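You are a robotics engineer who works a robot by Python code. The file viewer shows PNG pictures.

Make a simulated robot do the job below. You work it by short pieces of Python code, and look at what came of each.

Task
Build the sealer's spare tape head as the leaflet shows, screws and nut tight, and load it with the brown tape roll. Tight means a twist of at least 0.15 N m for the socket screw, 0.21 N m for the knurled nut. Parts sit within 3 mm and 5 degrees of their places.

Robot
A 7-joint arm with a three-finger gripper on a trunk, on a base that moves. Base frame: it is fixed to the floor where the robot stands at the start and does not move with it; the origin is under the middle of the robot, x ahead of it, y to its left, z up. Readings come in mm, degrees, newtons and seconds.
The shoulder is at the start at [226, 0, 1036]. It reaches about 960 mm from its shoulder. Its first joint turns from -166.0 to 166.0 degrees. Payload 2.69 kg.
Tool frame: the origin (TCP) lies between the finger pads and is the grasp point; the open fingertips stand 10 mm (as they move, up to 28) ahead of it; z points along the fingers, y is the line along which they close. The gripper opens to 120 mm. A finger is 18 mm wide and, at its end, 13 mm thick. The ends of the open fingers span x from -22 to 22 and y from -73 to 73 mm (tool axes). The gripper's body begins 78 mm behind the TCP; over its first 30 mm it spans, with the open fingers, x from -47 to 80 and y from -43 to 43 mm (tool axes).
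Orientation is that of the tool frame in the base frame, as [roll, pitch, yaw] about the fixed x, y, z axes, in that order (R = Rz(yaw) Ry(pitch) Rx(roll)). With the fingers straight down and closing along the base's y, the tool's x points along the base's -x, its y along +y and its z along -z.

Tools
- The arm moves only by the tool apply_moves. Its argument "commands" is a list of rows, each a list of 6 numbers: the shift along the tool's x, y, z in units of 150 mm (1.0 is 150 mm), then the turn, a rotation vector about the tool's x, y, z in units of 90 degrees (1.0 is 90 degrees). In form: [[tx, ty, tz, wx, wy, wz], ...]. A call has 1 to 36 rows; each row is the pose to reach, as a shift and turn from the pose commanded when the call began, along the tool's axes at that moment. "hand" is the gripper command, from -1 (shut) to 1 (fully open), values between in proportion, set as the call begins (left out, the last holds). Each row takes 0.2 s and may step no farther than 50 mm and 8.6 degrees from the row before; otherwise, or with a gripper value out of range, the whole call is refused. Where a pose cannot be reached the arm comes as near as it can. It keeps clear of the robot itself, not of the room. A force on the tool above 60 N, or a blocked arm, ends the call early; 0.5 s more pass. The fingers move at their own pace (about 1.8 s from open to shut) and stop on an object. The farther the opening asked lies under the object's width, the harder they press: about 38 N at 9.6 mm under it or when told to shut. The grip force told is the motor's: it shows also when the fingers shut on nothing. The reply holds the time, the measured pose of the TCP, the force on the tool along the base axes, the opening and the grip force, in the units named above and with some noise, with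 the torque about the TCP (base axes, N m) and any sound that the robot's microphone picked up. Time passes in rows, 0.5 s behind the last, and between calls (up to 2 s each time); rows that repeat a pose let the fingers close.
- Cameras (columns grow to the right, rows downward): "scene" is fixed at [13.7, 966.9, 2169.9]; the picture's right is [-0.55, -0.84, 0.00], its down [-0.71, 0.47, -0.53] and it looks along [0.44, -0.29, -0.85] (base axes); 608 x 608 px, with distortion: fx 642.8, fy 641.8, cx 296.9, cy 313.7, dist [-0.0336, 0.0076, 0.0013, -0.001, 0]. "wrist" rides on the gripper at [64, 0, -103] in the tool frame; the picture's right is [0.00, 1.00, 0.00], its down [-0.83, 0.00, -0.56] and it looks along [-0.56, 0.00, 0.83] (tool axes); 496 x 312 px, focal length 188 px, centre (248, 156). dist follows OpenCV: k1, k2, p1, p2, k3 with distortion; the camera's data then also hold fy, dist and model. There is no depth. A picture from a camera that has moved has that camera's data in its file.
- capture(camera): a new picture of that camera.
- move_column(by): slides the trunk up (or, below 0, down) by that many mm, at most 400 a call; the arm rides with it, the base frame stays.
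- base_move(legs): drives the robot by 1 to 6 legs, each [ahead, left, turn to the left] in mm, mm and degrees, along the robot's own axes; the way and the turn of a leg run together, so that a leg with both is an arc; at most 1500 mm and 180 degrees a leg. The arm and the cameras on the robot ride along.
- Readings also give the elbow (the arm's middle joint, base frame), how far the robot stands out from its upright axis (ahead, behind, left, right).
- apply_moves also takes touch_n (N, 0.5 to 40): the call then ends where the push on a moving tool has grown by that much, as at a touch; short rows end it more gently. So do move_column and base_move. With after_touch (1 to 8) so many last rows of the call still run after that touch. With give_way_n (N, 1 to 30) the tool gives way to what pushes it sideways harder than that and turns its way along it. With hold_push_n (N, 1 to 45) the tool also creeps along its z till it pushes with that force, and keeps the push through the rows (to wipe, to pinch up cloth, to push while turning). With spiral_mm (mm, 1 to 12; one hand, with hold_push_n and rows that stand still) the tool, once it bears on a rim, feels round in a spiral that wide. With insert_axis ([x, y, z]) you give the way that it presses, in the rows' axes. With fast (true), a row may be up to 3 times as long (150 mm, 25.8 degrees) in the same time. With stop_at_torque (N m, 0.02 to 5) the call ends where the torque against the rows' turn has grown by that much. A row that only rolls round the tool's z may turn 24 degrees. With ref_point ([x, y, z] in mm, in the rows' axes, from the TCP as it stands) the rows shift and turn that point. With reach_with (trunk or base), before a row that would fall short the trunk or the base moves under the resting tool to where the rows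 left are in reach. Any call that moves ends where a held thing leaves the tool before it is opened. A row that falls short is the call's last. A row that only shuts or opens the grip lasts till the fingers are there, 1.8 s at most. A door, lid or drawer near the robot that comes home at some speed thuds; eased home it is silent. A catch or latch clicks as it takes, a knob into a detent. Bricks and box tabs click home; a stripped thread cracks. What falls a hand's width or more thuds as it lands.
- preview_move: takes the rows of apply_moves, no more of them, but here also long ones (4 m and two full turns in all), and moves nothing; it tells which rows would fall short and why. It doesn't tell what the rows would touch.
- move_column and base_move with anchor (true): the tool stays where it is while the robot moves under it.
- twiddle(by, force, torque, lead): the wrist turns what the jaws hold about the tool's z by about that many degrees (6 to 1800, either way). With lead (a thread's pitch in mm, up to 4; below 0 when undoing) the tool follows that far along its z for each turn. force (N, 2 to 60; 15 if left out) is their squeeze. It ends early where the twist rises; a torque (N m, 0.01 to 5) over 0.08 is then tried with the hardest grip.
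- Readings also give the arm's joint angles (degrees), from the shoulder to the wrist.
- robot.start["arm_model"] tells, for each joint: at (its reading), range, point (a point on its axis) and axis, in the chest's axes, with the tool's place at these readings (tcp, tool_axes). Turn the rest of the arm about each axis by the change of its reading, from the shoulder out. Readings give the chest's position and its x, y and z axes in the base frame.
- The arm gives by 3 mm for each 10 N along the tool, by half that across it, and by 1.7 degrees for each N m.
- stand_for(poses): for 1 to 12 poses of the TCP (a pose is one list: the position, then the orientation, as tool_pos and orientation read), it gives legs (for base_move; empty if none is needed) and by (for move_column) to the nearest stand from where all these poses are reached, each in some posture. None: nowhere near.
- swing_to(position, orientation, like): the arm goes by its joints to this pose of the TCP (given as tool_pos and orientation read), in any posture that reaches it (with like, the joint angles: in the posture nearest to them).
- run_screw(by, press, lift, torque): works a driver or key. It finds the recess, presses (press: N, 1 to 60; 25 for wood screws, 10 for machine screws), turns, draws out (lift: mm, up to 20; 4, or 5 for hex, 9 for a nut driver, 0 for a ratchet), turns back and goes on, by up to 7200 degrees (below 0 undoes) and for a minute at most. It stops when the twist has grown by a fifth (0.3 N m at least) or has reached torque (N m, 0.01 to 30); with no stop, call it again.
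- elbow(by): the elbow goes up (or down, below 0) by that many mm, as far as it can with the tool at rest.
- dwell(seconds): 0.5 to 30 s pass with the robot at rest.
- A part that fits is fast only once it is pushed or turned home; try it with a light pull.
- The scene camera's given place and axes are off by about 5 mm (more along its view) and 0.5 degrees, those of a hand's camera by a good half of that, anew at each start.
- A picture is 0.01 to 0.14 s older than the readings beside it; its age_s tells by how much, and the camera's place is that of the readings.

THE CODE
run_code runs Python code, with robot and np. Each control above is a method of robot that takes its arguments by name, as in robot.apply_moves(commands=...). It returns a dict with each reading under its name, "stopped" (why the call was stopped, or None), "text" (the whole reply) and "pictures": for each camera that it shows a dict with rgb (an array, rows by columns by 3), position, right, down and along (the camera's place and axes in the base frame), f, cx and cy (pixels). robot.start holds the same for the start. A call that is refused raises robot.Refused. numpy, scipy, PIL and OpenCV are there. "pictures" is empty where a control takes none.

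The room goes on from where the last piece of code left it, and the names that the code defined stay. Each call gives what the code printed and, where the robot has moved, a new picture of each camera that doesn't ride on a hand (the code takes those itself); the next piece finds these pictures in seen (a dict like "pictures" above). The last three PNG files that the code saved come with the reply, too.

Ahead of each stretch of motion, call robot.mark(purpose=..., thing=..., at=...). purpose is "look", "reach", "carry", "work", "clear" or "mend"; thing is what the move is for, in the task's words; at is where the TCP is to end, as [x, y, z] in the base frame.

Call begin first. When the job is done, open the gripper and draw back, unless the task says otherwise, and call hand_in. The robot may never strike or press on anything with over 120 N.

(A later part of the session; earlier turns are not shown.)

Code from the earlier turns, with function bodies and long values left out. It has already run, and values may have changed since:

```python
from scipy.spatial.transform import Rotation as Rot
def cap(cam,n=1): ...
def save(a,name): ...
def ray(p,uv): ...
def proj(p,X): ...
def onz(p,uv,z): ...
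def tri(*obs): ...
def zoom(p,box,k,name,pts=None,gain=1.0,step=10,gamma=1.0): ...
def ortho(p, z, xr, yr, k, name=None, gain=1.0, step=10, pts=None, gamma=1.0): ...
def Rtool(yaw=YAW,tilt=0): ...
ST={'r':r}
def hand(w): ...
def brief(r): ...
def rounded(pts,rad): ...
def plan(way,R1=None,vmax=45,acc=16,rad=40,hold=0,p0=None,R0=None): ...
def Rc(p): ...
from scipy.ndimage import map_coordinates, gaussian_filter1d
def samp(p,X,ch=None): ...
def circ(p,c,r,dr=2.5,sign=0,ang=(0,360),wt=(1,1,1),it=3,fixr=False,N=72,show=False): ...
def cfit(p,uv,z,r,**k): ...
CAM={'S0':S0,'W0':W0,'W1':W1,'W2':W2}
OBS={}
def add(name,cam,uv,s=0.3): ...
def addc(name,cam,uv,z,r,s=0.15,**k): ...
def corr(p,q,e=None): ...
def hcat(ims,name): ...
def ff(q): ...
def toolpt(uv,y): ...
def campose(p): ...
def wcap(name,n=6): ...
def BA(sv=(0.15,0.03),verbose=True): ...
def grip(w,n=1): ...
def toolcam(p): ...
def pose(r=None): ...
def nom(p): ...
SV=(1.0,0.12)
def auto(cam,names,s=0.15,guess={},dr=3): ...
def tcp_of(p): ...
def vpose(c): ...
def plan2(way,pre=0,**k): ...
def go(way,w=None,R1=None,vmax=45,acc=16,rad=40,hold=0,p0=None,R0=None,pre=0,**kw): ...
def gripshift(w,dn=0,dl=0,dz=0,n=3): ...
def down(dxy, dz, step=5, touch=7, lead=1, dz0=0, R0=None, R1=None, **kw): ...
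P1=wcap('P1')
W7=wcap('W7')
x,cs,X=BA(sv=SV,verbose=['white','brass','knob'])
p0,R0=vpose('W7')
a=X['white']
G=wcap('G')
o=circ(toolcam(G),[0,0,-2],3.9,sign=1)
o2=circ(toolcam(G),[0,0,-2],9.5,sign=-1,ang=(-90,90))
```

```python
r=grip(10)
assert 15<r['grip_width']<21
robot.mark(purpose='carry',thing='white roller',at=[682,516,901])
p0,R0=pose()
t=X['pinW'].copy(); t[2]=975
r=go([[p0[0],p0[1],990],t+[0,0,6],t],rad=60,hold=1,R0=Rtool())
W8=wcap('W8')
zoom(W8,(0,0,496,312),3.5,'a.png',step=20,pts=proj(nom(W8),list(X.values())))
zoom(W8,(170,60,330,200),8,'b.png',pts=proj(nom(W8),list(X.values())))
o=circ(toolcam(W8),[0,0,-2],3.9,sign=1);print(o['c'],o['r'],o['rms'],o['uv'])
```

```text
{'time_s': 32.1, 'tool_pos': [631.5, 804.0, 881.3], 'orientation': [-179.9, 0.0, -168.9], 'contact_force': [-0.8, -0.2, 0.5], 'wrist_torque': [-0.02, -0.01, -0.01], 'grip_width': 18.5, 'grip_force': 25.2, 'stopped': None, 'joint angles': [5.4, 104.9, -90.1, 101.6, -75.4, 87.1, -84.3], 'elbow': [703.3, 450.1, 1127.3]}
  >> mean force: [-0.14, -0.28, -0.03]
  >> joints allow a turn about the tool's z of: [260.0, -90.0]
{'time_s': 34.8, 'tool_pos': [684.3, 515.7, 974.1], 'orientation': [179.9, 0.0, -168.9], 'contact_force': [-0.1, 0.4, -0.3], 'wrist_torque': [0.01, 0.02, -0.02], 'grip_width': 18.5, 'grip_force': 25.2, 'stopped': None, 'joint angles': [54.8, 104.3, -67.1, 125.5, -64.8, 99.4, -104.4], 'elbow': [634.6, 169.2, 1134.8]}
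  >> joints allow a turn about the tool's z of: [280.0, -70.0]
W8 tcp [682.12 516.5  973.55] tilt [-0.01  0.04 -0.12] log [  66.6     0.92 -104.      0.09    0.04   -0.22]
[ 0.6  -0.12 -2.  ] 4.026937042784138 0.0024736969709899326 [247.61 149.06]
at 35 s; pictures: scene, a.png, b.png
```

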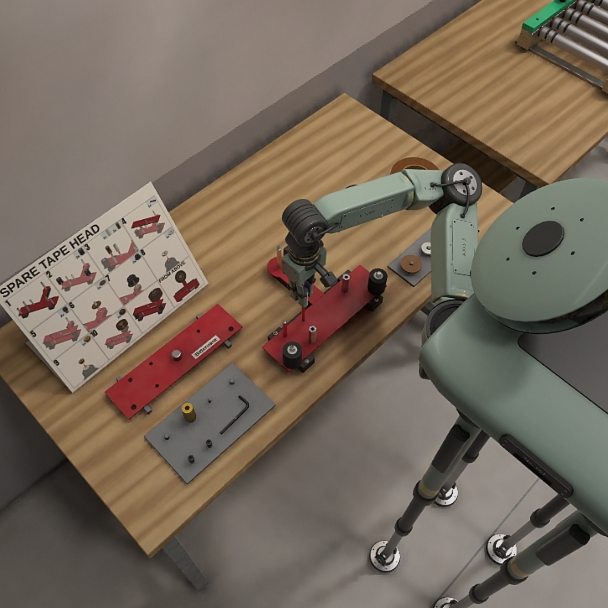

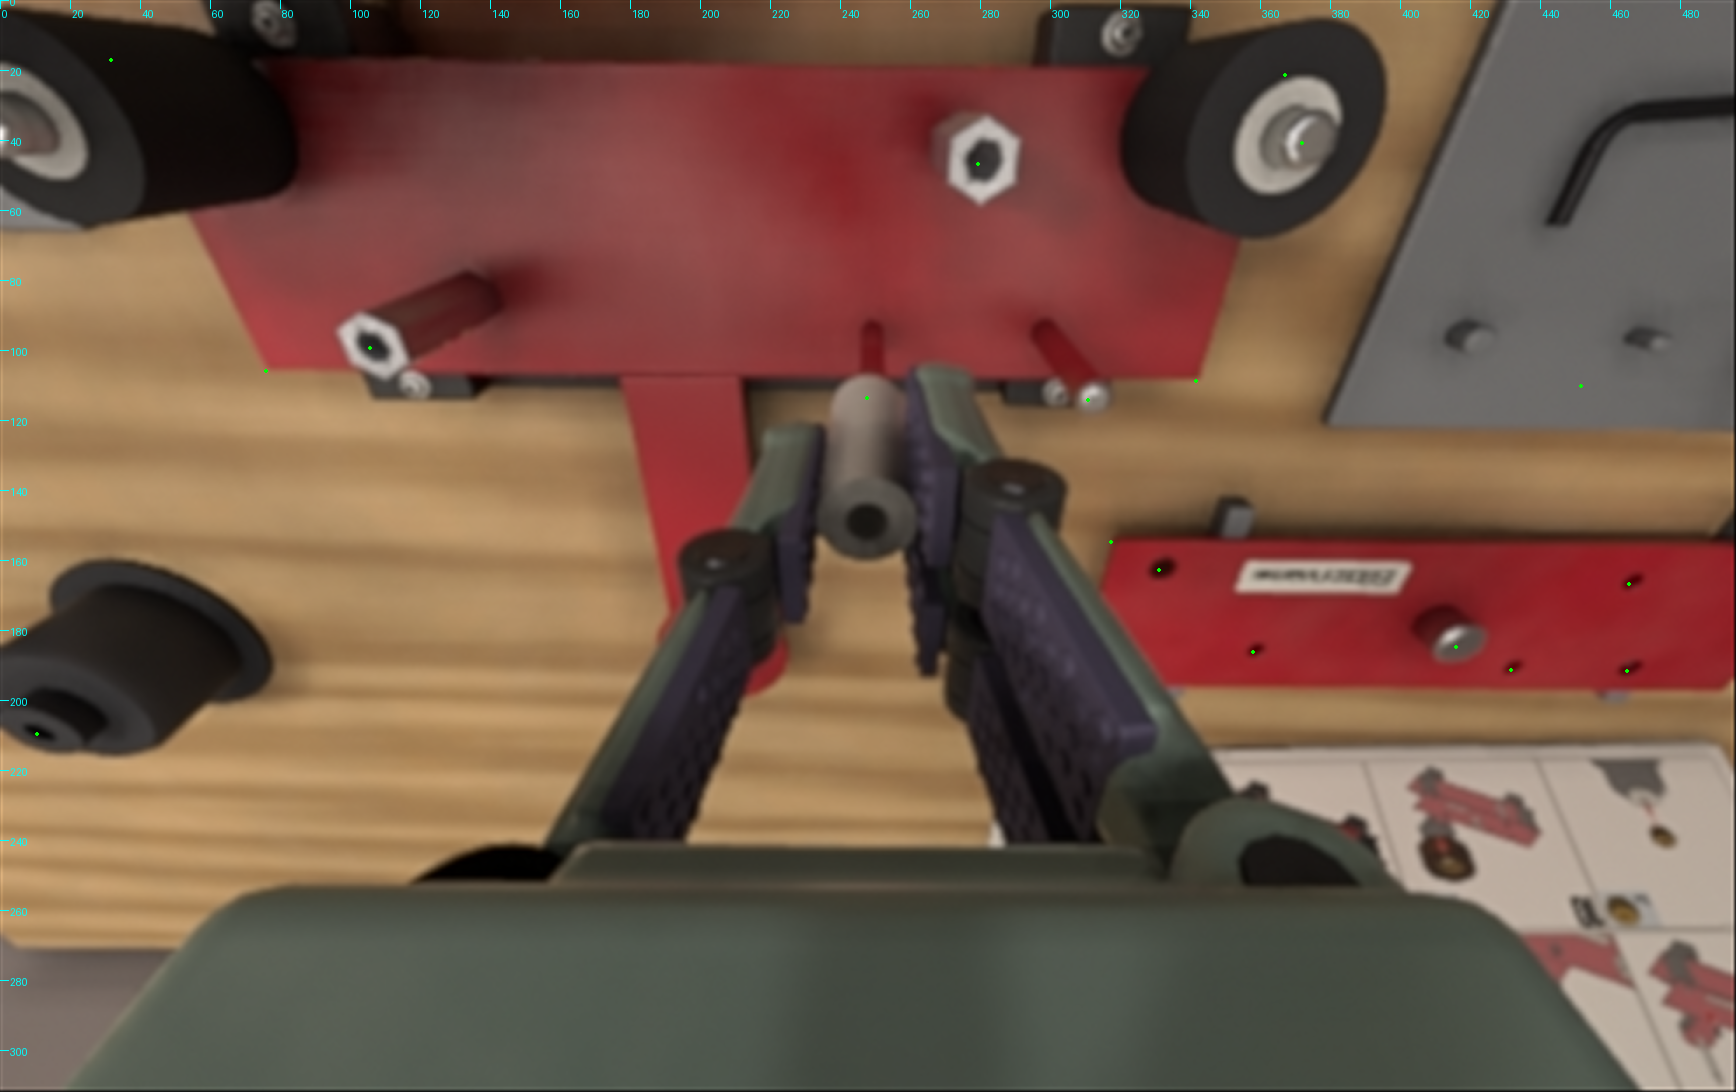

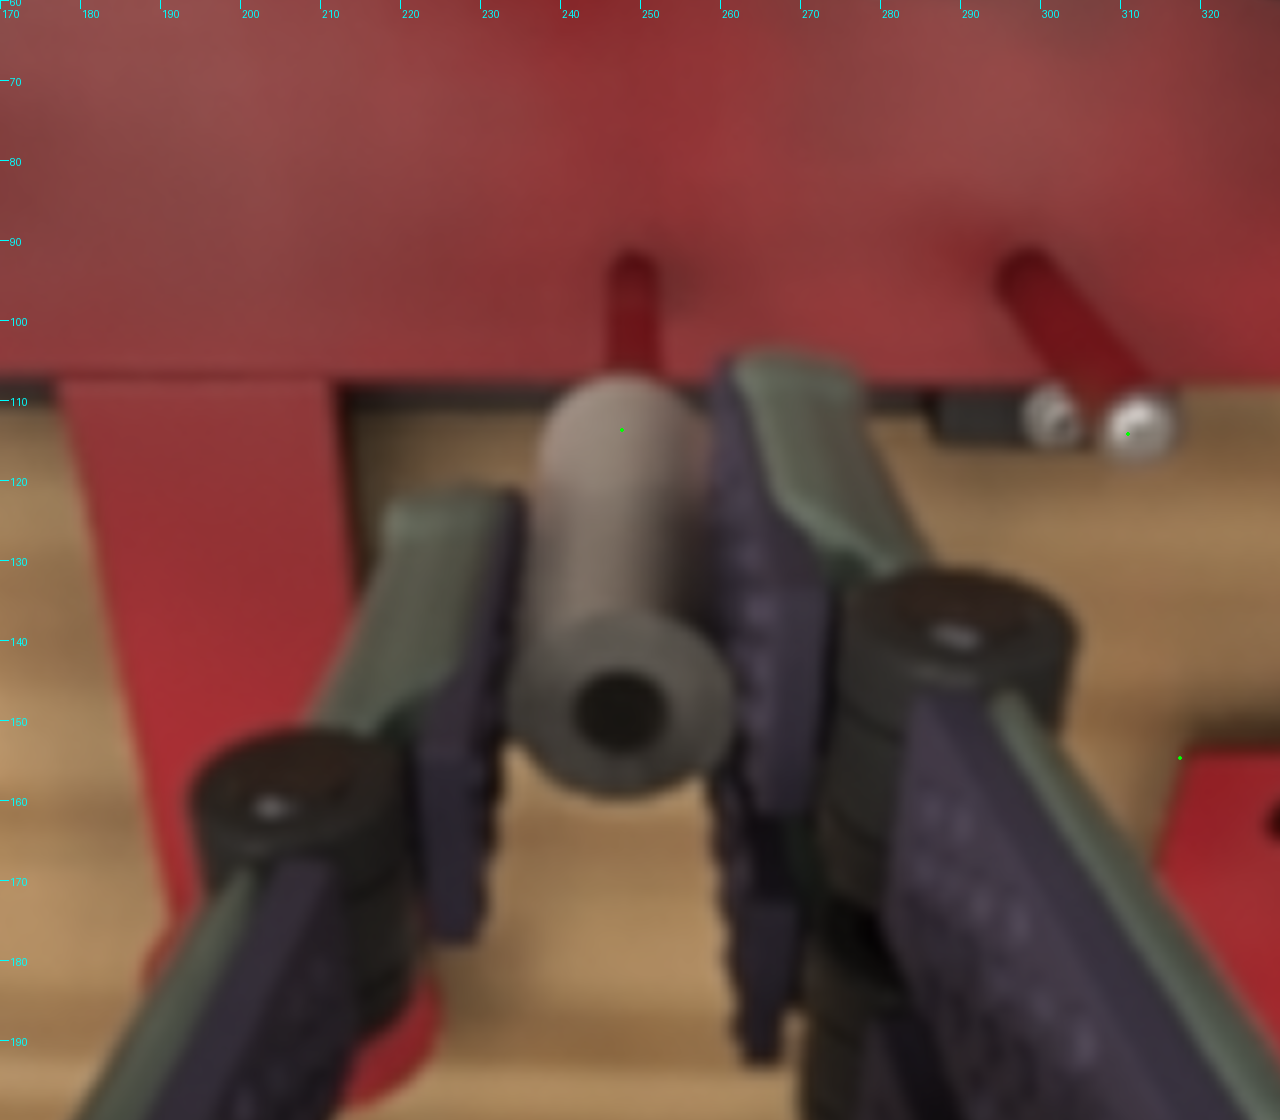

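```python
auto('W8',['stL','stR','hR','hsR','hsL','hW','hBr'],guess={'stL':(281,45.6)})
add('pinBr','W8',(312.2,113.5),.4);add('pinL','W8',(374.6,39.8),.7);add('k3','W8',(318.3,153.7),.6);add('hub','W8',(11.3,209),.5);add('c1','W8',(343,108),.6);add('c4','W8',(76.4,105.3),.6);add('knob','W8',(417,184),.5)
x,cs,X=BA(sv=SV,verbose=['pinW','pinBr','pinL','stL','stR','hub'])
t,R=vpose('W8');print(t,Rot.from_matrix(Rtool().T@R).as_rotvec(degrees=True))
def silh(p,c,r,zs,dr=2.0):
    # lateral offset of a vertical cylinder's two silhouette edges
    d=np.array(c[:2])-p['position'][:2];d/=np.linalg.norm(d);e=np.array([-d[1],d[0],0]);out=[]
    for sg in(-1,1):
        rs=r+np.linspace(-dr,dr,41)
        P=np.array([[np.r_[c[:2],z]+sg*e*q for q in rs] for z in zs])
        g=np.linalg.norm(np.gradient(samp(p,P),axis=1),axis=2).mean(0);out.append(rs[gaussian_filter1d(g,1.5).argmax()])
    return e[:2],(out[1]-out[0])/2,(out[0]+out[1])/2
for nm,r0,L in(('pinW',3.3,(('W8',850,875),('W4',855,900),('W6',880,903),('W2',852,872),('W1',855,890))),('pinBr',4.3,(('W8',850,880),('W6',880,903),('W2',855,895),('W1',855,880)))):
    A=[];b=[]
    for c,z0,z1 in L:
        e,off,rr=silh(cs[c],X[nm],r0,np.linspace(z0,z1,20));print(nm,c,e,'%.2f r %.2f'%(off,rr));A.append(e);b.append(off)
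    print(np.linalg.lstsq(np.array(A),np.array(b),rcond=None)[0])
for zz in(-2,-3):
    o=circ(toolcam(W8),[0,0,zz],3.9,sign=1);b=t+R@np.array([-o['c'][0],o['c'][1],56]);print(zz,o['r'],b,X['pinW']-b)
for zz in(-54,-55,-56,-57):
    o=circ(toolcam(W8),[0,0,zz],9.5,ang=(120,240),fixr=True);print(zz,o['c'],o['rms'])
o=circ(toolcam(W8),[0,0,-2],9.5,ang=((-50,50),(140,220)));print(o['c'],o['r'],o['rms'])
```

```text
stL W8 [281.02  45.82] [-0.96  1.01  0.  ] r 4.19 rms 0.10 n 72
stR W8 [106.48  99.  ] [-0.67  0.71  0.  ] r 3.95 rms 0.11 n 72
hR W8 [332.11 162.26] [-1.55  0.98  0.  ] r 5.39 rms 0.11 n 72
hsR W8 [358.78 185.53] [-1.77  0.59  0.  ] r 3.33 rms 0.08 n 72
hsL W8 [466.45 165.97] [-1.85  0.16  0.  ] r 3.64 rms 0.11 n 72
hW W8 [432.17 190.41] [-2.32 -0.86  0.  ] r 3.78 rms 0.18 n 72
hBr W8 [465.67 190.62] [-2.46 -0.74  0.  ] r 4.74 rms 0.17 n 72
cost 21.88410918683536 scene [-1.58 -1.83  7.31  0.04 -0.2   0.01] wrist [ 0.02 -0.88 -1.79 -0.17 -0.08 -0.33]
pinW [682.11 516.39 909.22] {'S0': [0.1, 0.2], 'W1': [-0.2, -0.2], 'W4': [0.1, -0.2], 'W6': [0.0, 0.4]}
pinBr [670.33 575.33 908.88] {'S0': [-0.1, 0.1], 'W1': [-0.1, -0.0], 'W2': [0.1, -0.3], 'W4': [-0.3, 0.0], 'W6': [-0.1, 0.6], 'W8': [0.1, -0.0]}
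pinL [604.61 598.6  908.81] {'S0': [-0.1, 0.3], 'W1': [0.2, 0.0], 'W2': [-0.1, 0.1], 'W8': [-0.3, -0.1]}
stL [623.38 530.58 902.25] {'S0': [-0.0, -0.0], 'W1': [-0.0, -0.0], 'W4': [0.0, 0.0], 'W6': [0.0, -0.0], 'W8': [-0.0, -0.0]}
stR [698.63 382.39 902.77] {'S0': [-0.0, -0.1], 'W1': [-0.0, -0.0], 'W0': [0.0, -0.1], 'W4': [-0.0, -0.0], 'W8': [0.0, -0.0]}
hub [923.37 186.3  883.85] {'S0': [0.0, 0.2], 'W0': [-0.0, 0.0], 'W6': [-0.2, -0.2], 'W8': [0.0, 0.4]}
[682.77 515.62 973.49] [-0.05 -0.13 -0.06]
pinW W8 [-0.21  0.98] 0.25 r 3.85
pinW W4 [0.43 0.9 ] 0.50 r 3.60
pinW W6 [-0.93  0.36] 0.20 r 3.70
pinW W2 [0.89 0.46] 0.65 r 3.55
pinW W1 [-0.79  0.61] 0.15 r 3.45
[0.22 0.49]
pinBr W8 [-0.81  0.59] -0.10 r 4.70
pinBr W6 [-0.97  0.26] -0.15 r 4.65
pinBr W2 [0.84 0.55] 0.95 r 4.95
pinBr W1 [-0.93  0.38] -0.10 r 4.80
[0.51 0.82]
-2 4.029765906904488 [683.58 515.7  917.5 ] [-1.47  0.68 -8.27]
-3 4.067263671050713 [684.19 515.82 917.5 ] [-2.08  0.56 -8.27]
-54 [ -0.65  -0.18 -54.  ] 0.08456753091257241
-55 [ -0.3   -0.19 -55.  ] 0.08325256940262804
-56 [  0.04  -0.2  -56.  ] 0.0858043716121939
-57 [  0.39  -0.21 -57.  ] 0.07916297399975214
[ 0.3  -0.14 -2.  ] 9.478240084190826 0.08037093116434324
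at 35 s; pictures: none, as the robot has not moved
```

```python
r=down((-0.8,1.35),78,R0=Rtool(),dz0=3,touch=6)
P1=wcap('P1');del CAM['P1']
zoom(P1,(100,40,400,240),5,'a.png',gain=1.2,gamma=0.8)
```

```text
{'time_s': 38.6, 'tool_pos': [682.7, 518.5, 902.4], 'orientation': [179.9, 0.0, -168.9], 'contact_force': [0.6, -0.6, 1.2], 'wrist_torque': [0.0, 0.01, 0.0], 'grip_width': 18.4, 'grip_force': 24.6, 'stopped': "stopped in row 16: the force on the tool changed by as much as was asked; the commanded pose now lies on the row's line, as far along as the tool got", 'joint angles': [54.9, 99.5, -76.0, 130.4, -73.8, 94.2, -102.9], 'elbow': [638.4, 158.2, 1101.7]}
  >> joints allow a turn about the tool's z of: [280.0, -70.0]
  >> stopped in row 16: the force on the tool changed by as much as was asked; the commanded pose now lies on the row's line, as far along as the tool got
P1 tcp [681.89 517.54 900.91] tilt [-0.06 -0.09  0.06] log [  65.85   -0.96 -102.9     0.04   -0.09   -0.04]
at 39 s; pictures: scene, a.png
```

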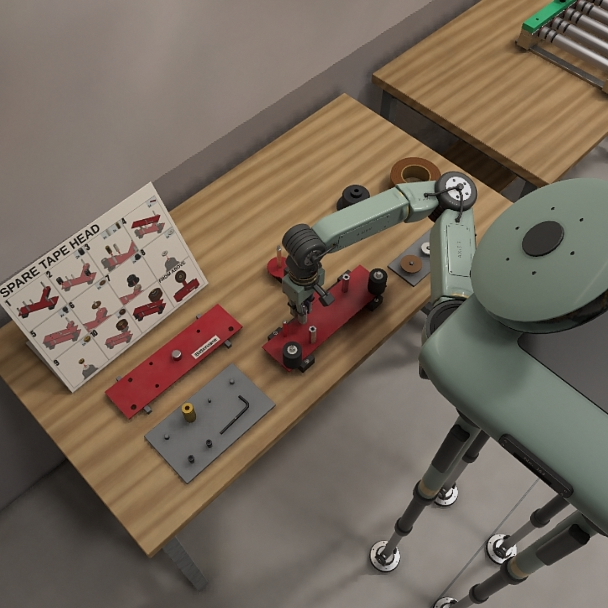

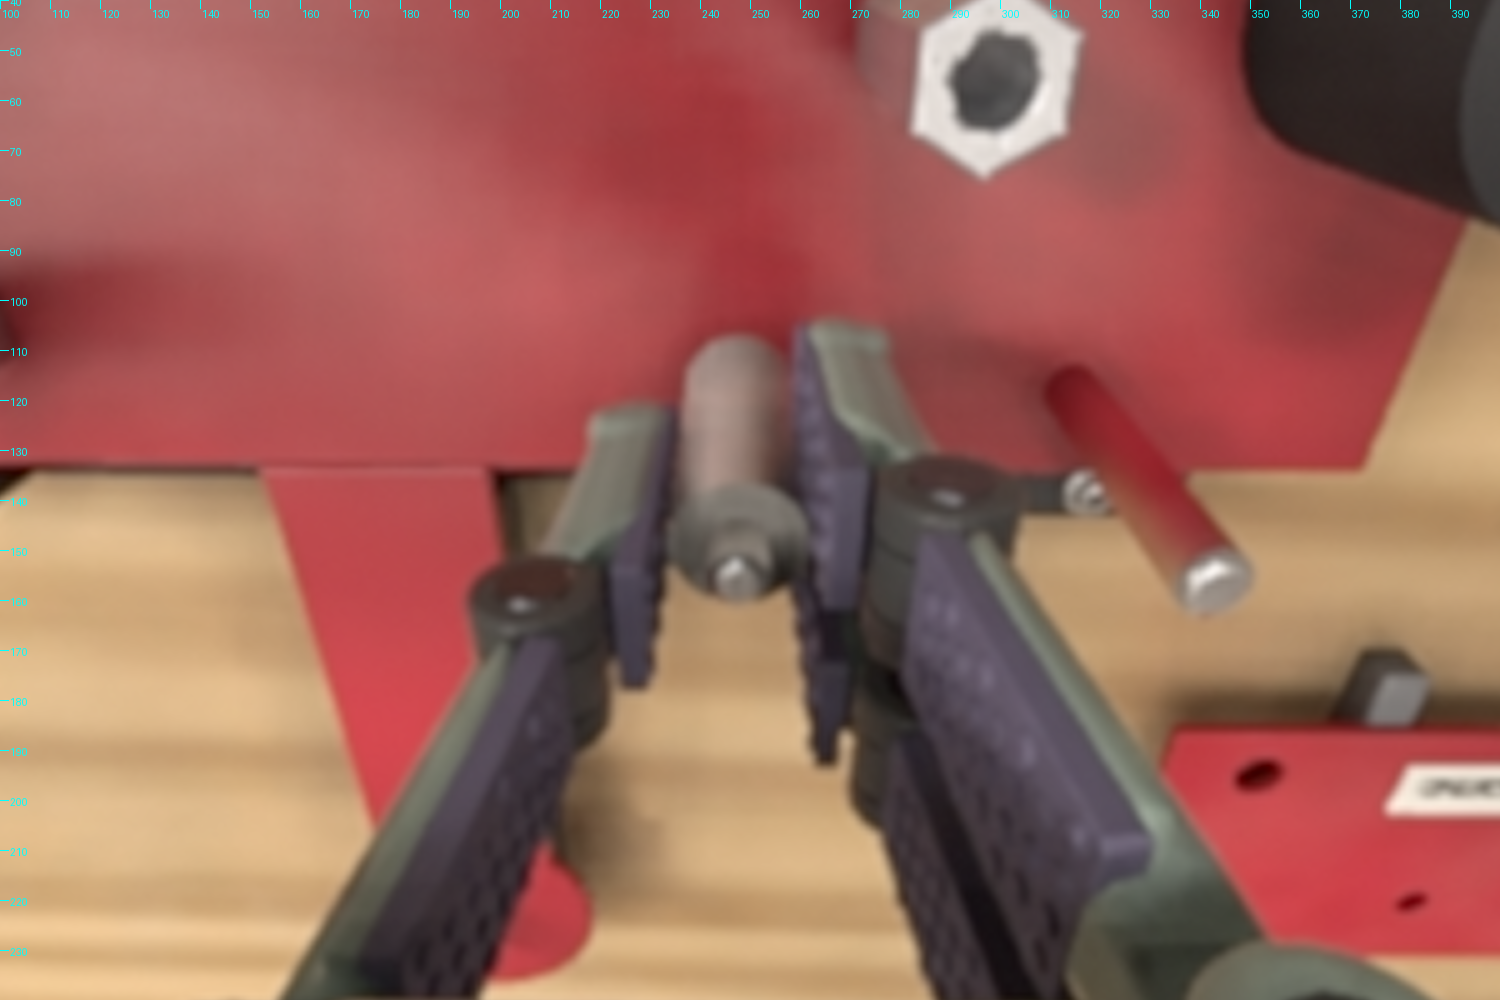

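```python
robot.mark(purpose='clear',thing='white roller',at=[682,517,905])
r=grip(40)
a=X['brass']+[0.8,0,0]
robot.mark(purpose='reach',thing='brass roller',at=[620,860,880])
p0,R0=pose()
r=go([[p0[0],p0[1],975],[a[0],a[1],965],[a[0],a[1],879]],rad=50,hold=1,R0=Rtool())
W9=wcap('W9')
zoom(W9,(0,0,496,312),3.5,'a.png',step=20,pts=proj(nom(W9),list(X.values())))
o=circ(toolcam(W9),[0,0,-2],4.8,sign=1,dr=3.5);print(o['c'],o['r'],o['rms'],o['uv'])
```

```text
{'time_s': 39.4, 'tool_pos': [682.7, 518.6, 902.4], 'orientation': [179.9, 0.0, -168.9], 'contact_force': [0.3, 1.1, 0.2], 'wrist_torque': [-0.02, -0.01, 0.03], 'grip_width': 40.1, 'grip_force': 0.5, 'stopped': None, 'joint angles': [54.9, 99.5, -76.0, 130.4, -73.7, 94.2, -102.9], 'elbow': [638.4, 158.2, 1101.7]}
  >> mean force: [0.32, 0.16, 0.02]
  >> joints allow a turn about the tool's z of: [280.0, -70.0]
{'time_s': 42.5, 'tool_pos': [620.1, 858.9, 881.6], 'orientation': [-180.0, -0.1, -168.9], 'contact_force': [0.1, 0.3, 0.0], 'wrist_torque': [-0.01, -0.03, -0.01], 'grip_width': 40.1, 'grip_force': 0.1, 'stopped': None, 'joint angles': [-3.8, 105.2, -92.6, 92.0, -74.9, 87.0, -85.1], 'elbow': [683.7, 503.0, 1127.7]}
  >> joints allow a turn about the tool's z of: [260.0, -80.0]
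W9 tcp [620.51 860.1  879.87] tilt [-0.04 -0.06 -0.03] log [  64.35    0.67 -102.59   -0.04   -0.16   -0.13]
[ 0.8   0.34 -2.  ] 5.09965364894893 0.004246228219422108 [248.3  149.21]
at 42 s; pictures: scene, a.png
```

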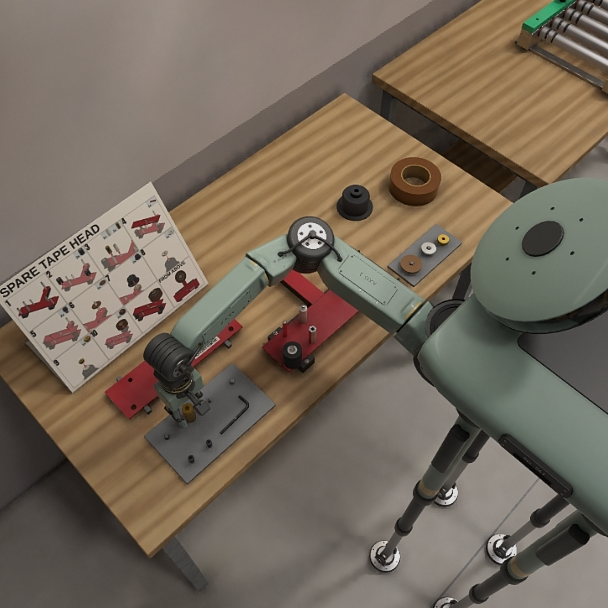

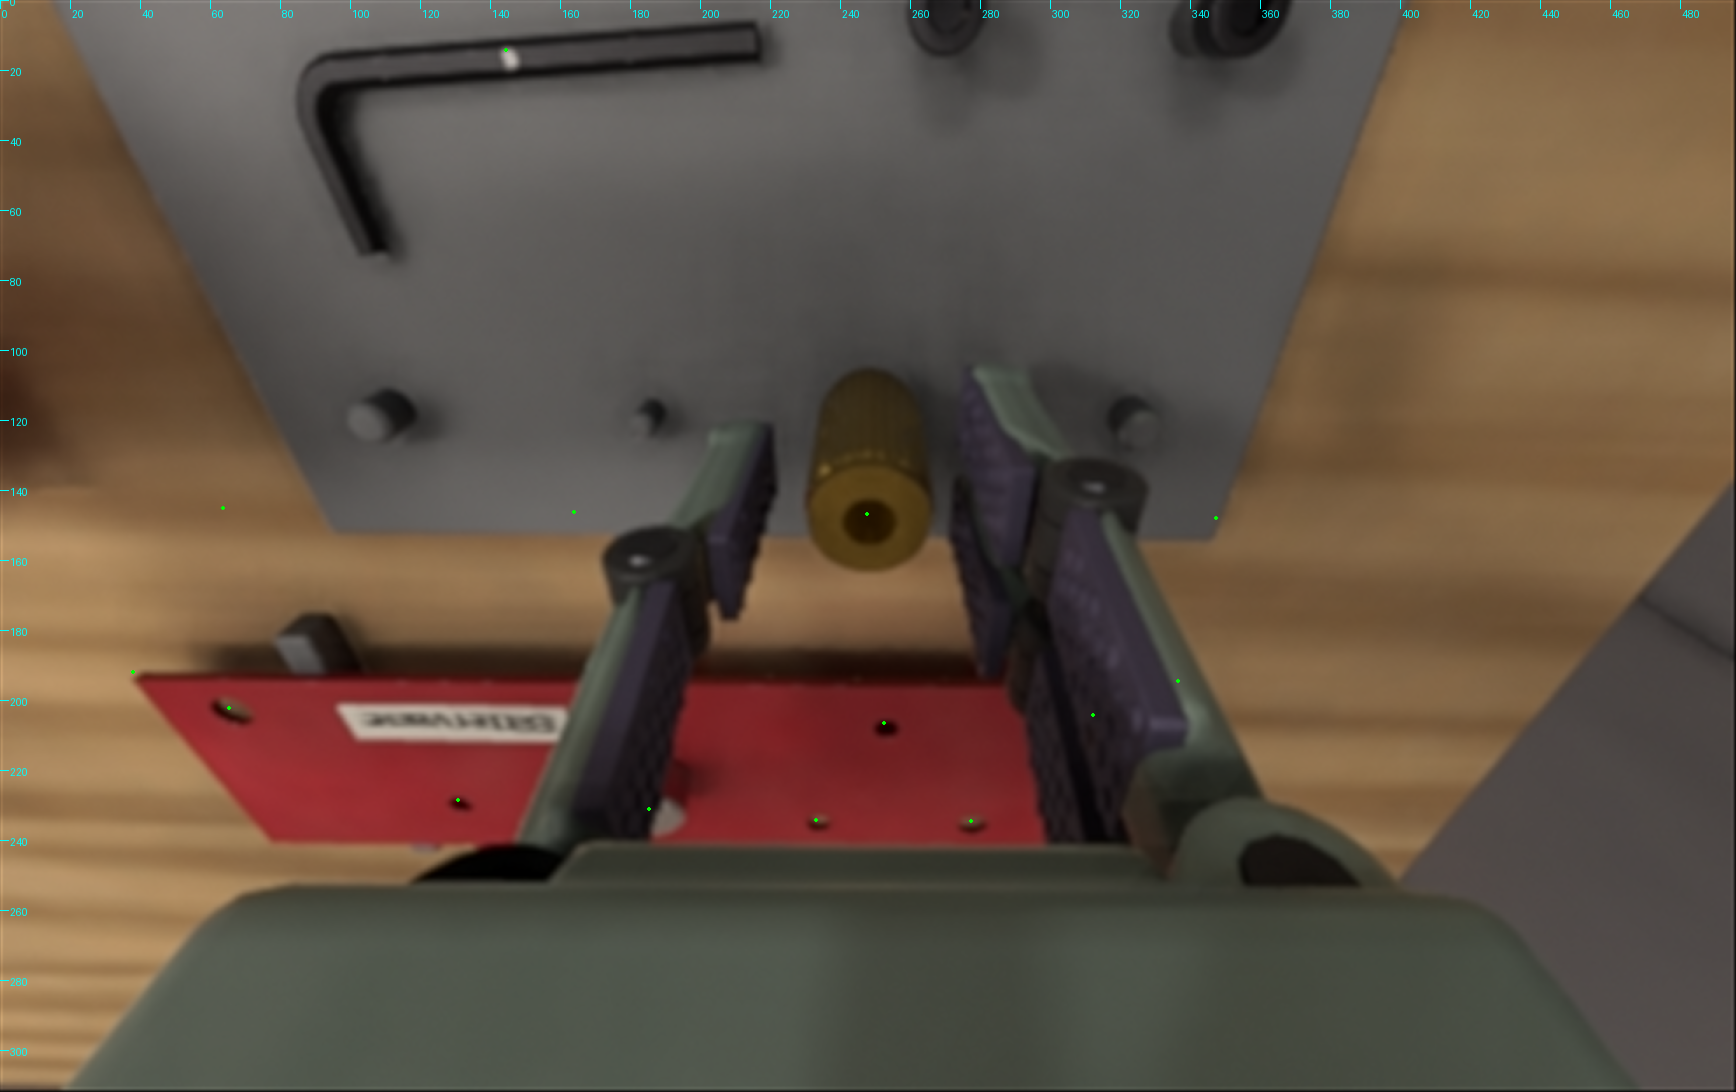

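```python
auto('W9',['brass','hsL','hsR']);add('keydot','W9',(145.7,16.8),.6)
r=grip(14)
assert 21<r['grip_width']<28
robot.mark(purpose='carry',thing='brass roller',at=[671,576,901])
p0,R0=pose()
t=np.array([670.3,576.3,975])
r=go([[p0[0],p0[1],990],t+[0,0,6],t],rad=60,hold=1,R0=Rtool())
W10=wcap('W10')
zoom(W10,(0,0,496,312),3.5,'a.png',step=20,pts=proj(nom(W10),list(X.values())))
zoom(W10,(140,20,330,200),7,'b.png',pts=proj(nom(W10),list(X.values())))
o=circ(toolcam(W10),[0,0,-2],5,sign=1);print(o['c'],o['r'],o['rms'],o['uv'])
```

```text
brass W9 [248.3  149.21] [1.61 0.83 0.  ] r 5.10 rms 0.00 n 72
hsL W9 [253.08 208.02] [2.27 1.04 0.  ] r 3.50 rms 0.01 n 72
hsR W9 [131.17 229.62] [ 2.24 -0.03  0.  ] r 3.15 rms 0.09 n 72
{'time_s': 43.4, 'tool_pos': [620.1, 858.8, 881.8], 'orientation': [-180.0, -0.1, -168.9], 'contact_force': [0.0, -0.9, 0.1], 'wrist_torque': [-0.01, 0.0, 0.01], 'grip_width': 23.2, 'grip_force': 32.4, 'stopped': None, 'joint angles': [-3.8, 105.2, -92.6, 92.0, -74.9, 87.0, -85.1], 'elbow': [683.7, 503.0, 1127.7]}
  >> mean force: [-0.16, 0.33, 0.19]
  >> joints allow a turn about the tool's z of: [260.0, -80.0]
{'time_s': 46.2, 'tool_pos': [670.0, 574.3, 975.6], 'orientation': [-180.0, -0.1, -168.9], 'contact_force': [-0.1, 0.2, -1.7], 'wrist_torque': [0.0, 0.0, 0.01], 'grip_width': 23.2, 'grip_force': 31.5, 'stopped': None, 'joint angles': [44.6, 106.5, -69.2, 122.7, -64.8, 97.7, -97.3], 'elbow': [664.7, 219.2, 1146.9]}
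  >> joints allow a turn about the tool's z of: [270.0, -80.0]
W10 tcp [669.69 575.66 974.23] tilt [ 0.03 -0.03 -0.03] log [  64.98    1.1  -102.99    0.03   -0.13   -0.13]
[ 0.68 -0.15 -2.  ] 5.076884311899547 0.06671964331160085 [247.57 149.05]
at 46 s; pictures: scene, a.png, b.png
```

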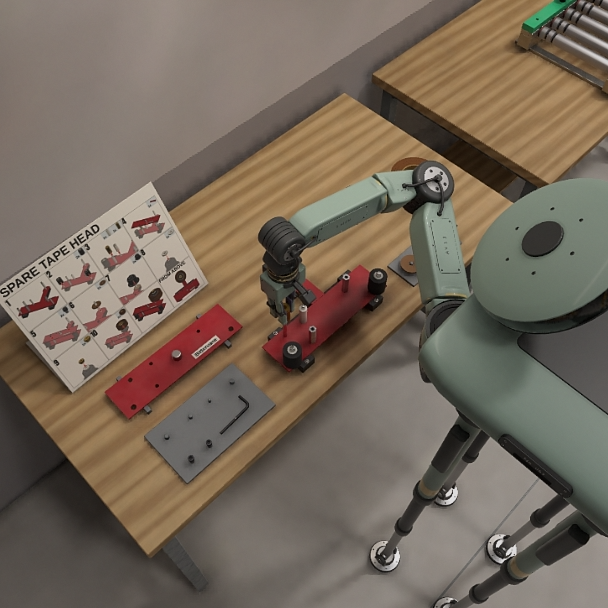

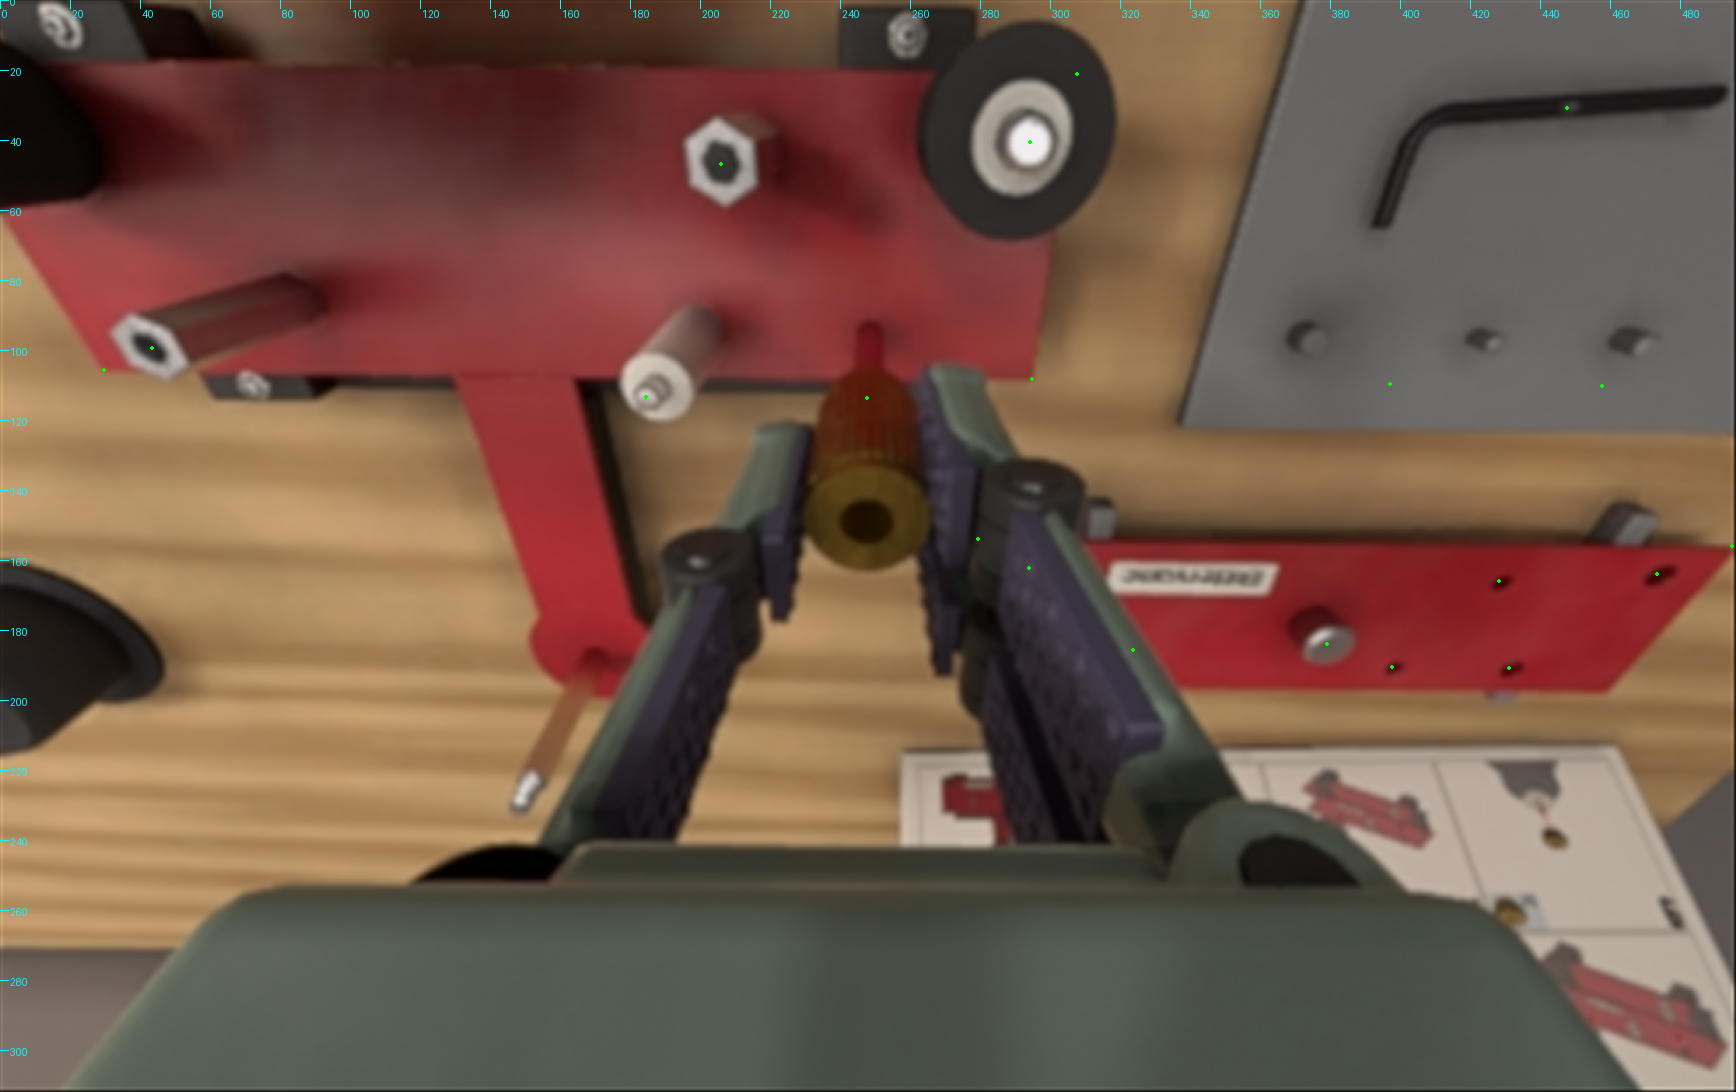

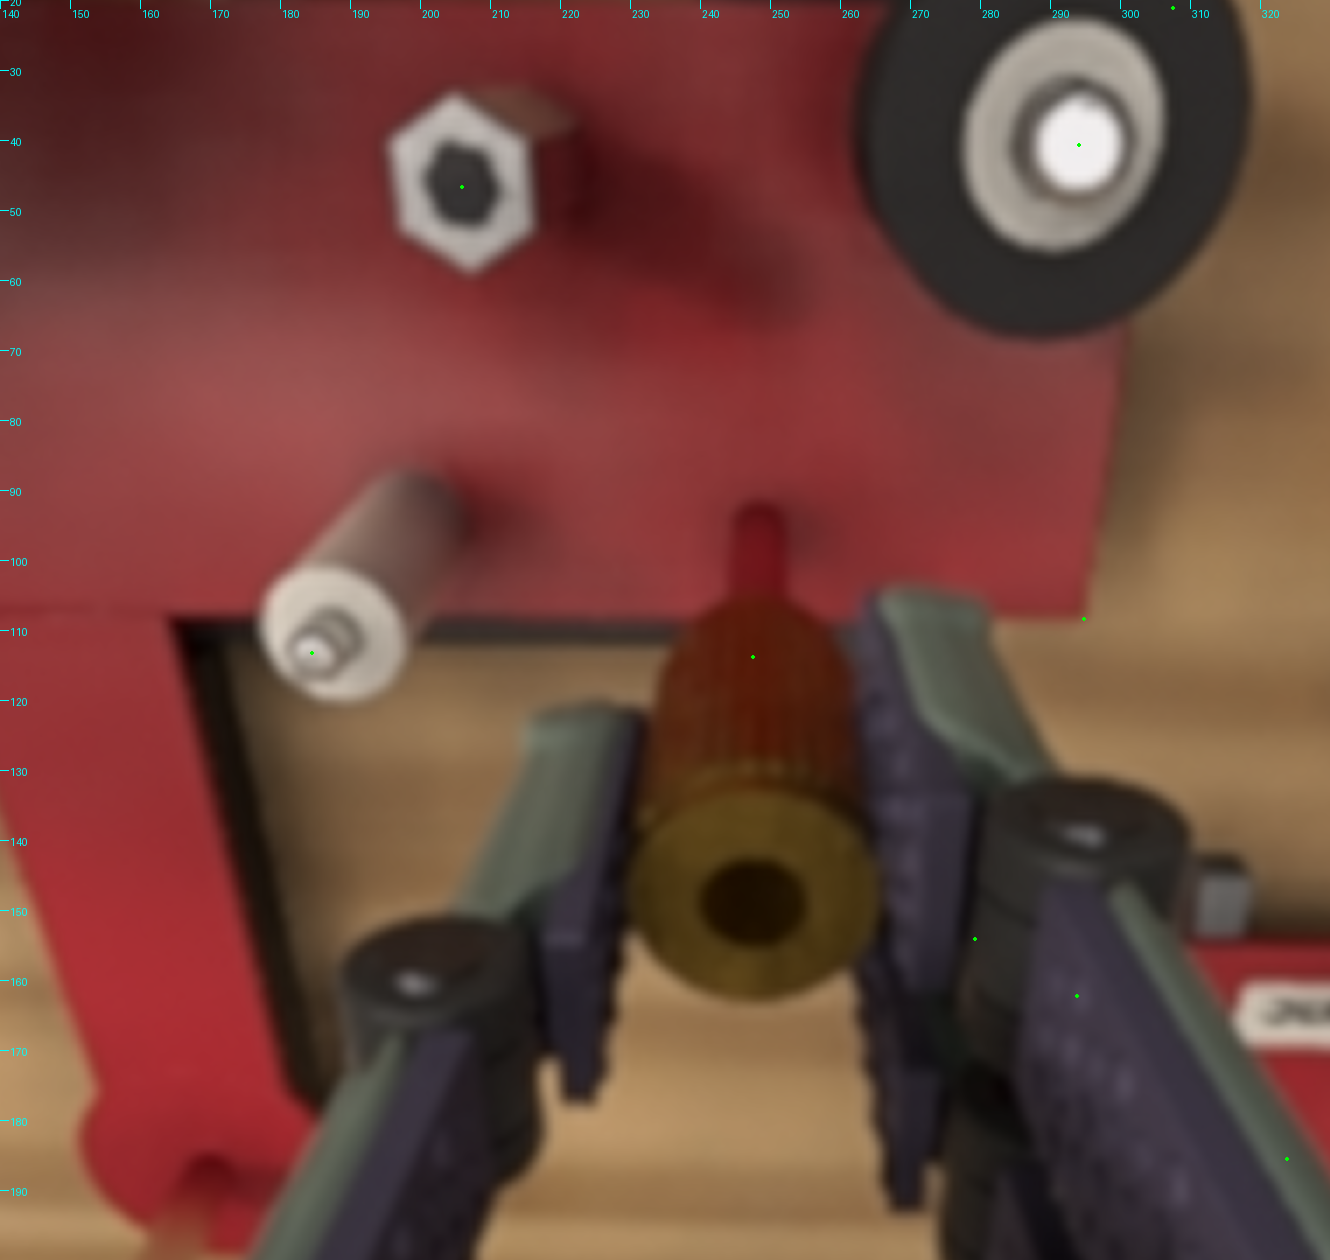

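```python
auto('W10',['stL','stR','hL','hsL','hW','hBr'])
add('pinL','W10',(294.2,40.4),.3);add('pinW','W10',(184.5,113.3),.4);add('c1','W10',(295,108.3),.5);add('c4','W10',(29.5,105.8),.7);add('knob','W10',(379.7,184),.5);add('keydot','W10',(448.7,30.3),.6)
x,cs,X=BA(sv=SV,verbose=['pinW','pinBr','pinL','stL','stR','knob'])
t,R=vpose('W10');print(t,Rot.from_matrix(Rtool().T@R).as_rotvec(degrees=True))
A=[];b=[]
for c,z0,z1 in(('W10',850,875),('W8',850,880),('W6',880,903),('W2',855,895),('W1',855,880)):
    e,off,rr=silh(cs[c],X['pinBr'],4.6,np.linspace(z0,z1,20));print(c,e,'%.2f r %.2f'%(off,rr));A.append(e);b.append(off)
PBr=X['pinBr'][:2]+np.linalg.lstsq(np.array(A),np.array(b),rcond=None)[0]
b=t+R@np.array([-0.2,-0.2,56]);d=PBr-b[:2];print(PBr,b,d)
assert np.linalg.norm(d)<3
r=down(d,78,R0=Rtool(),dz0=3,touch=6)
P1=wcap('P1');del CAM['P1']
zoom(P1,(100,40,400,240),5,'a.png',gain=1.2,gamma=0.8)
```

```text
stL W10 [205.94  46.45] [-0.2  -0.01  0.  ] r 4.24 rms 0.10 n 72
stR W10 [42.64 99.35] [ 0.04 -0.61  0.  ] r 3.88 rms 0.10 n 72
hL W10 [474.3  164.51] [0.34 1.94 0.  ] r 5.69 rms 0.11 n 72
hsL W10 [428.99 166.47] [0.42 1.43 0.  ] r 3.64 rms 0.09 n 72
hW W10 [398.32 190.73] [0.06 1.15 0.  ] r 3.41 rms 0.09 n 72
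hBr W10 [431.85 191.13] [0.38 1.68 0.  ] r 4.72 rms 0.12 n 72
cost 25.065144963761625 scene [-1.42 -1.94  7.03  0.04 -0.22  0.04] wrist [ 0.02 -0.88 -1.79 -0.19 -0.09 -0.31]
pinW [682.21 516.47 909.33] {'S0': [0.1, 0.2], 'W1': [-0.2, -0.2], 'W4': [0.1, -0.2], 'W6': [0.0, 0.3], 'W10': [-0.0, 0.0]}
pinBr [670.46 575.38 909.07] {'S0': [-0.0, 0.1], 'W1': [-0.1, -0.0], 'W2': [0.1, -0.3], 'W4': [-0.3, 0.0], 'W6': [-0.1, 0.6], 'W8': [0.1, -0.0]}
pinL [604.79 598.53 908.89] {'S0': [-0.1, 0.3], 'W1': [0.0, 0.0], 'W2': [-0.1, 0.1], 'W8': [-0.6, -0.1], 'W10': [0.1, -0.0]}
stL [623.49 530.68 902.33] {'S0': [-0.1, -0.0], 'W1': [0.0, -0.0], 'W4': [0.0, 0.0], 'W6': [-0.0, -0.0], 'W8': [-0.0, -0.0], 'W10': [-0.0, -0.0]}
stR [698.68 382.43 902.92] {'S0': [-0.0, -0.1], 'W1': [-0.0, -0.0], 'W0': [0.1, -0.1], 'W4': [-0.0, 0.0], 'W8': [0.0, -0.0], 'W10': [0.0, -0.0]}
knob [766.83 814.5  850.69] {'S0': [-0.2, 0.2], 'W2': [-0.0, 0.1], 'W3': [0.1, -0.1], 'W5': [-0.1, -0.0], 'W7': [-0.1, -0.1], 'W8': [0.0, -0.0], 'W10': [-0.1, 0.3]}
[669.98 575.71 973.67] [ 0.06 -0.04 -0.03]
W10 [-0.19  0.98] 0.50 r 4.80
W8 [-0.81  0.59] -0.10 r 4.70
W6 [-0.97  0.26] -0.15 r 4.65
W2 [0.84 0.55] 0.95 r 4.95
W1 [-0.93  0.38] -0.15 r 4.75
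[670.97 576.08] [670.26 575.5  917.67] [0.71 0.58]
{'time_s': 50.0, 'tool_pos': [670.4, 577.2, 902.3], 'orientation': [179.9, -0.1, -168.9], 'contact_force': [0.4, 0.2, -1.6], 'wrist_torque': [0.02, 0.0, 0.02], 'grip_width': 23.2, 'grip_force': 31.5, 'stopped': "stopped in row 16: the force on the tool changed by as much as was asked; the commanded pose now lies on the row's line, as far along as the tool got", 'joint angles': [44.7, 102.6, -77.8, 127.3, -72.7, 91.9, -95.9], 'elbow': [671.2, 217.0, 1116.1]}
  >> joints allow a turn about the tool's z of: [270.0, -80.0]
  >> stopped in row 16: the force on the tool changed by as much as was asked; the commanded pose now lies on the row's line, as far along as the tool got
P1 tcp [670.36 577.14 902.36] tilt [-0.06 -0.14 -0.02] log [  65.19   -0.31 -104.29    0.04   -0.24   -0.12]
at 50 s; pictures: scene, a.png
```

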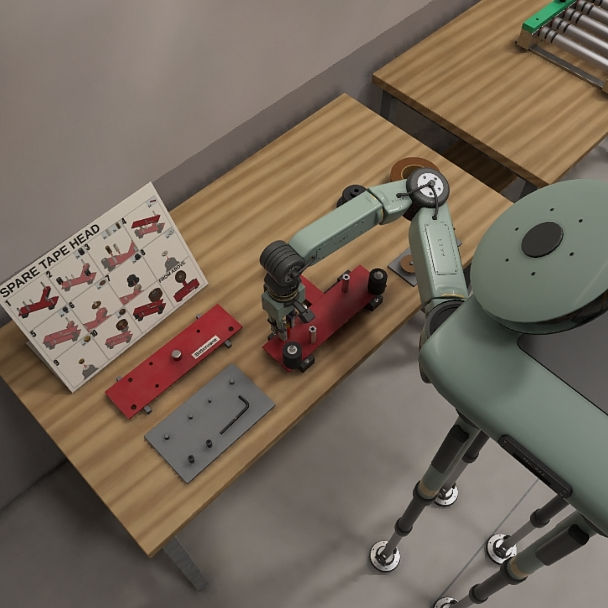

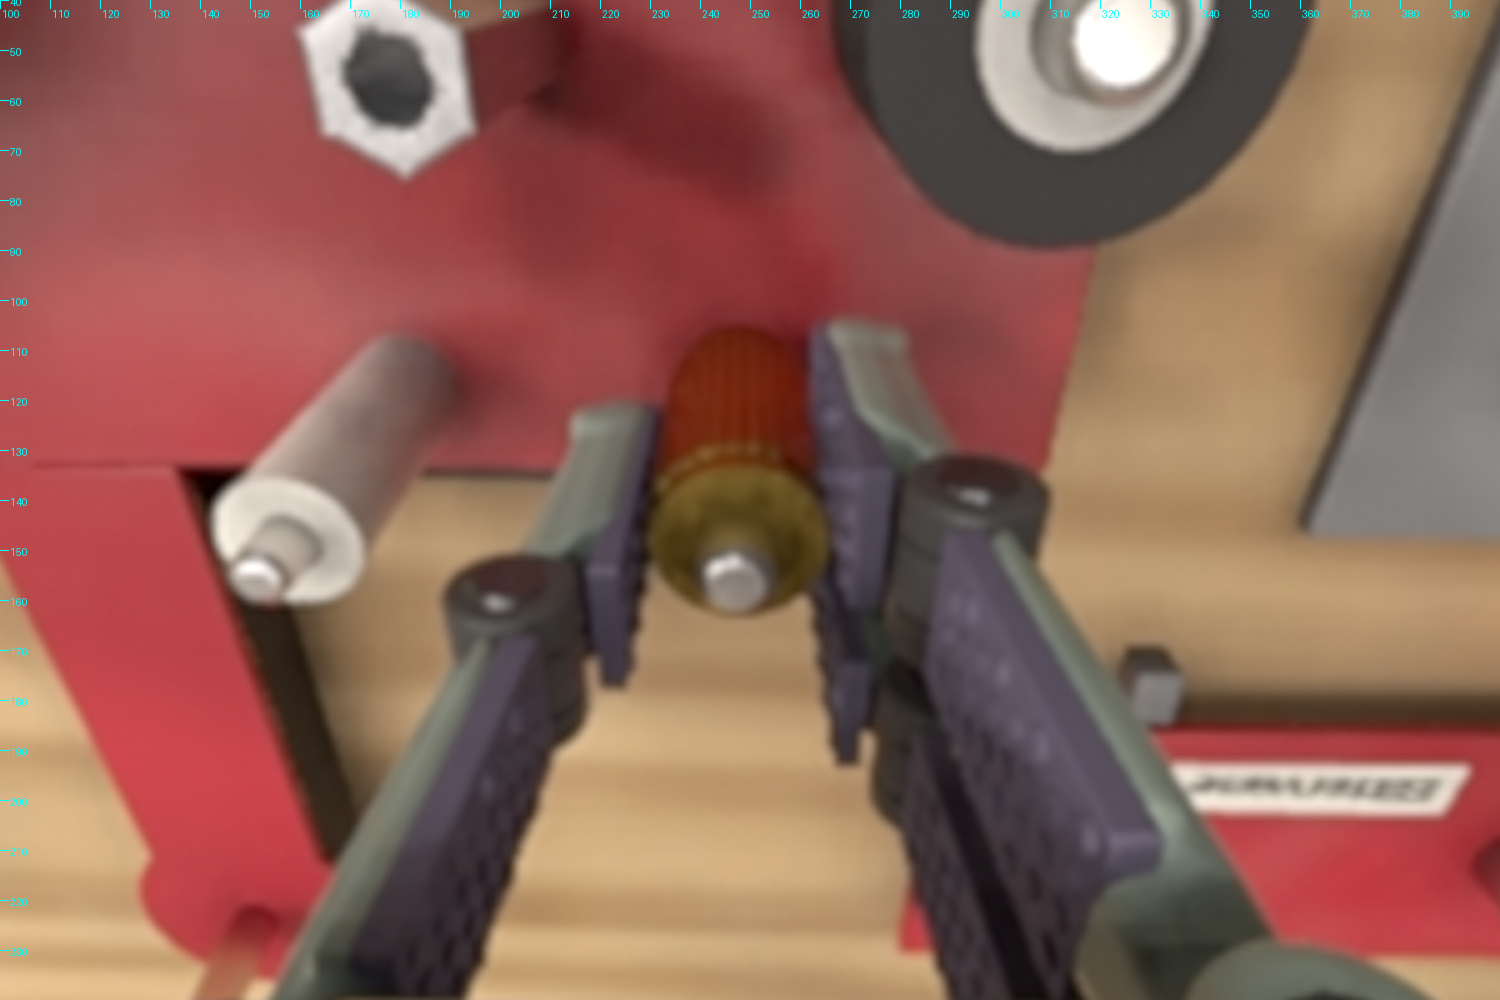

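```python
robot.mark(purpose='clear',thing='brass roller',at=[671,577,905])
r=grip(40)
a=X['knob']+[0.5,0,0]
robot.mark(purpose='reach',thing='cover plate',at=[767,815,864])
p0,R0=pose()
r=go([[p0[0],p0[1],972],[a[0],a[1],950],[a[0],a[1],866]],rad=50,hold=1,R0=Rtool())
W11=wcap('W11')
zoom(W11,(0,0,496,312),3.5,'a.png',step=20,pts=proj(nom(W11),list(X.values())))
zoom(W11,(190,90,310,190),10,'b.png',pts=proj(nom(W11),list(X.values())))
```

```text
{'time_s': 50.8, 'tool_pos': [670.5, 577.3, 902.3], 'orientation': [179.9, -0.1, -168.9], 'contact_force': [-0.1, 0.7, 0.5], 'wrist_torque': [0.02, 0.01, -0.02], 'grip_width': 39.8, 'grip_force': 0.2, 'stopped': None, 'joint angles': [44.7, 102.5, -77.9, 127.3, -72.7, 91.8, -95.9], 'elbow': [671.2, 217.0, 1116.1]}
  >> mean force: [0.08, -0.49, -0.47]
  >> joints allow a turn about the tool's z of: [270.0, -80.0]
{'time_s': 53.4, 'tool_pos': [766.6, 814.2, 866.4], 'orientation': [179.8, -0.1, -168.9], 'contact_force': [0.1, -0.7, -0.9], 'wrist_torque': [-0.01, 0.01, 0.05], 'grip_width': 39.8, 'grip_force': 0.0, 'stopped': None, 'joint angles': [4.3, 100.1, -91.5, 79.4, -79.8, 90.2, -105.2], 'elbow': [710.5, 455.0, 1096.3]}
  >> joints allow a turn about the tool's z of: [290.0, -60.0]
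W11 tcp [766.03 814.44 865.86] tilt [-0.21 -0.05 -0.07] log [  65.49   -0.07 -103.79   -0.01   -0.15   -0.17]
at 53 s; pictures: scene, a.png, b.png
```

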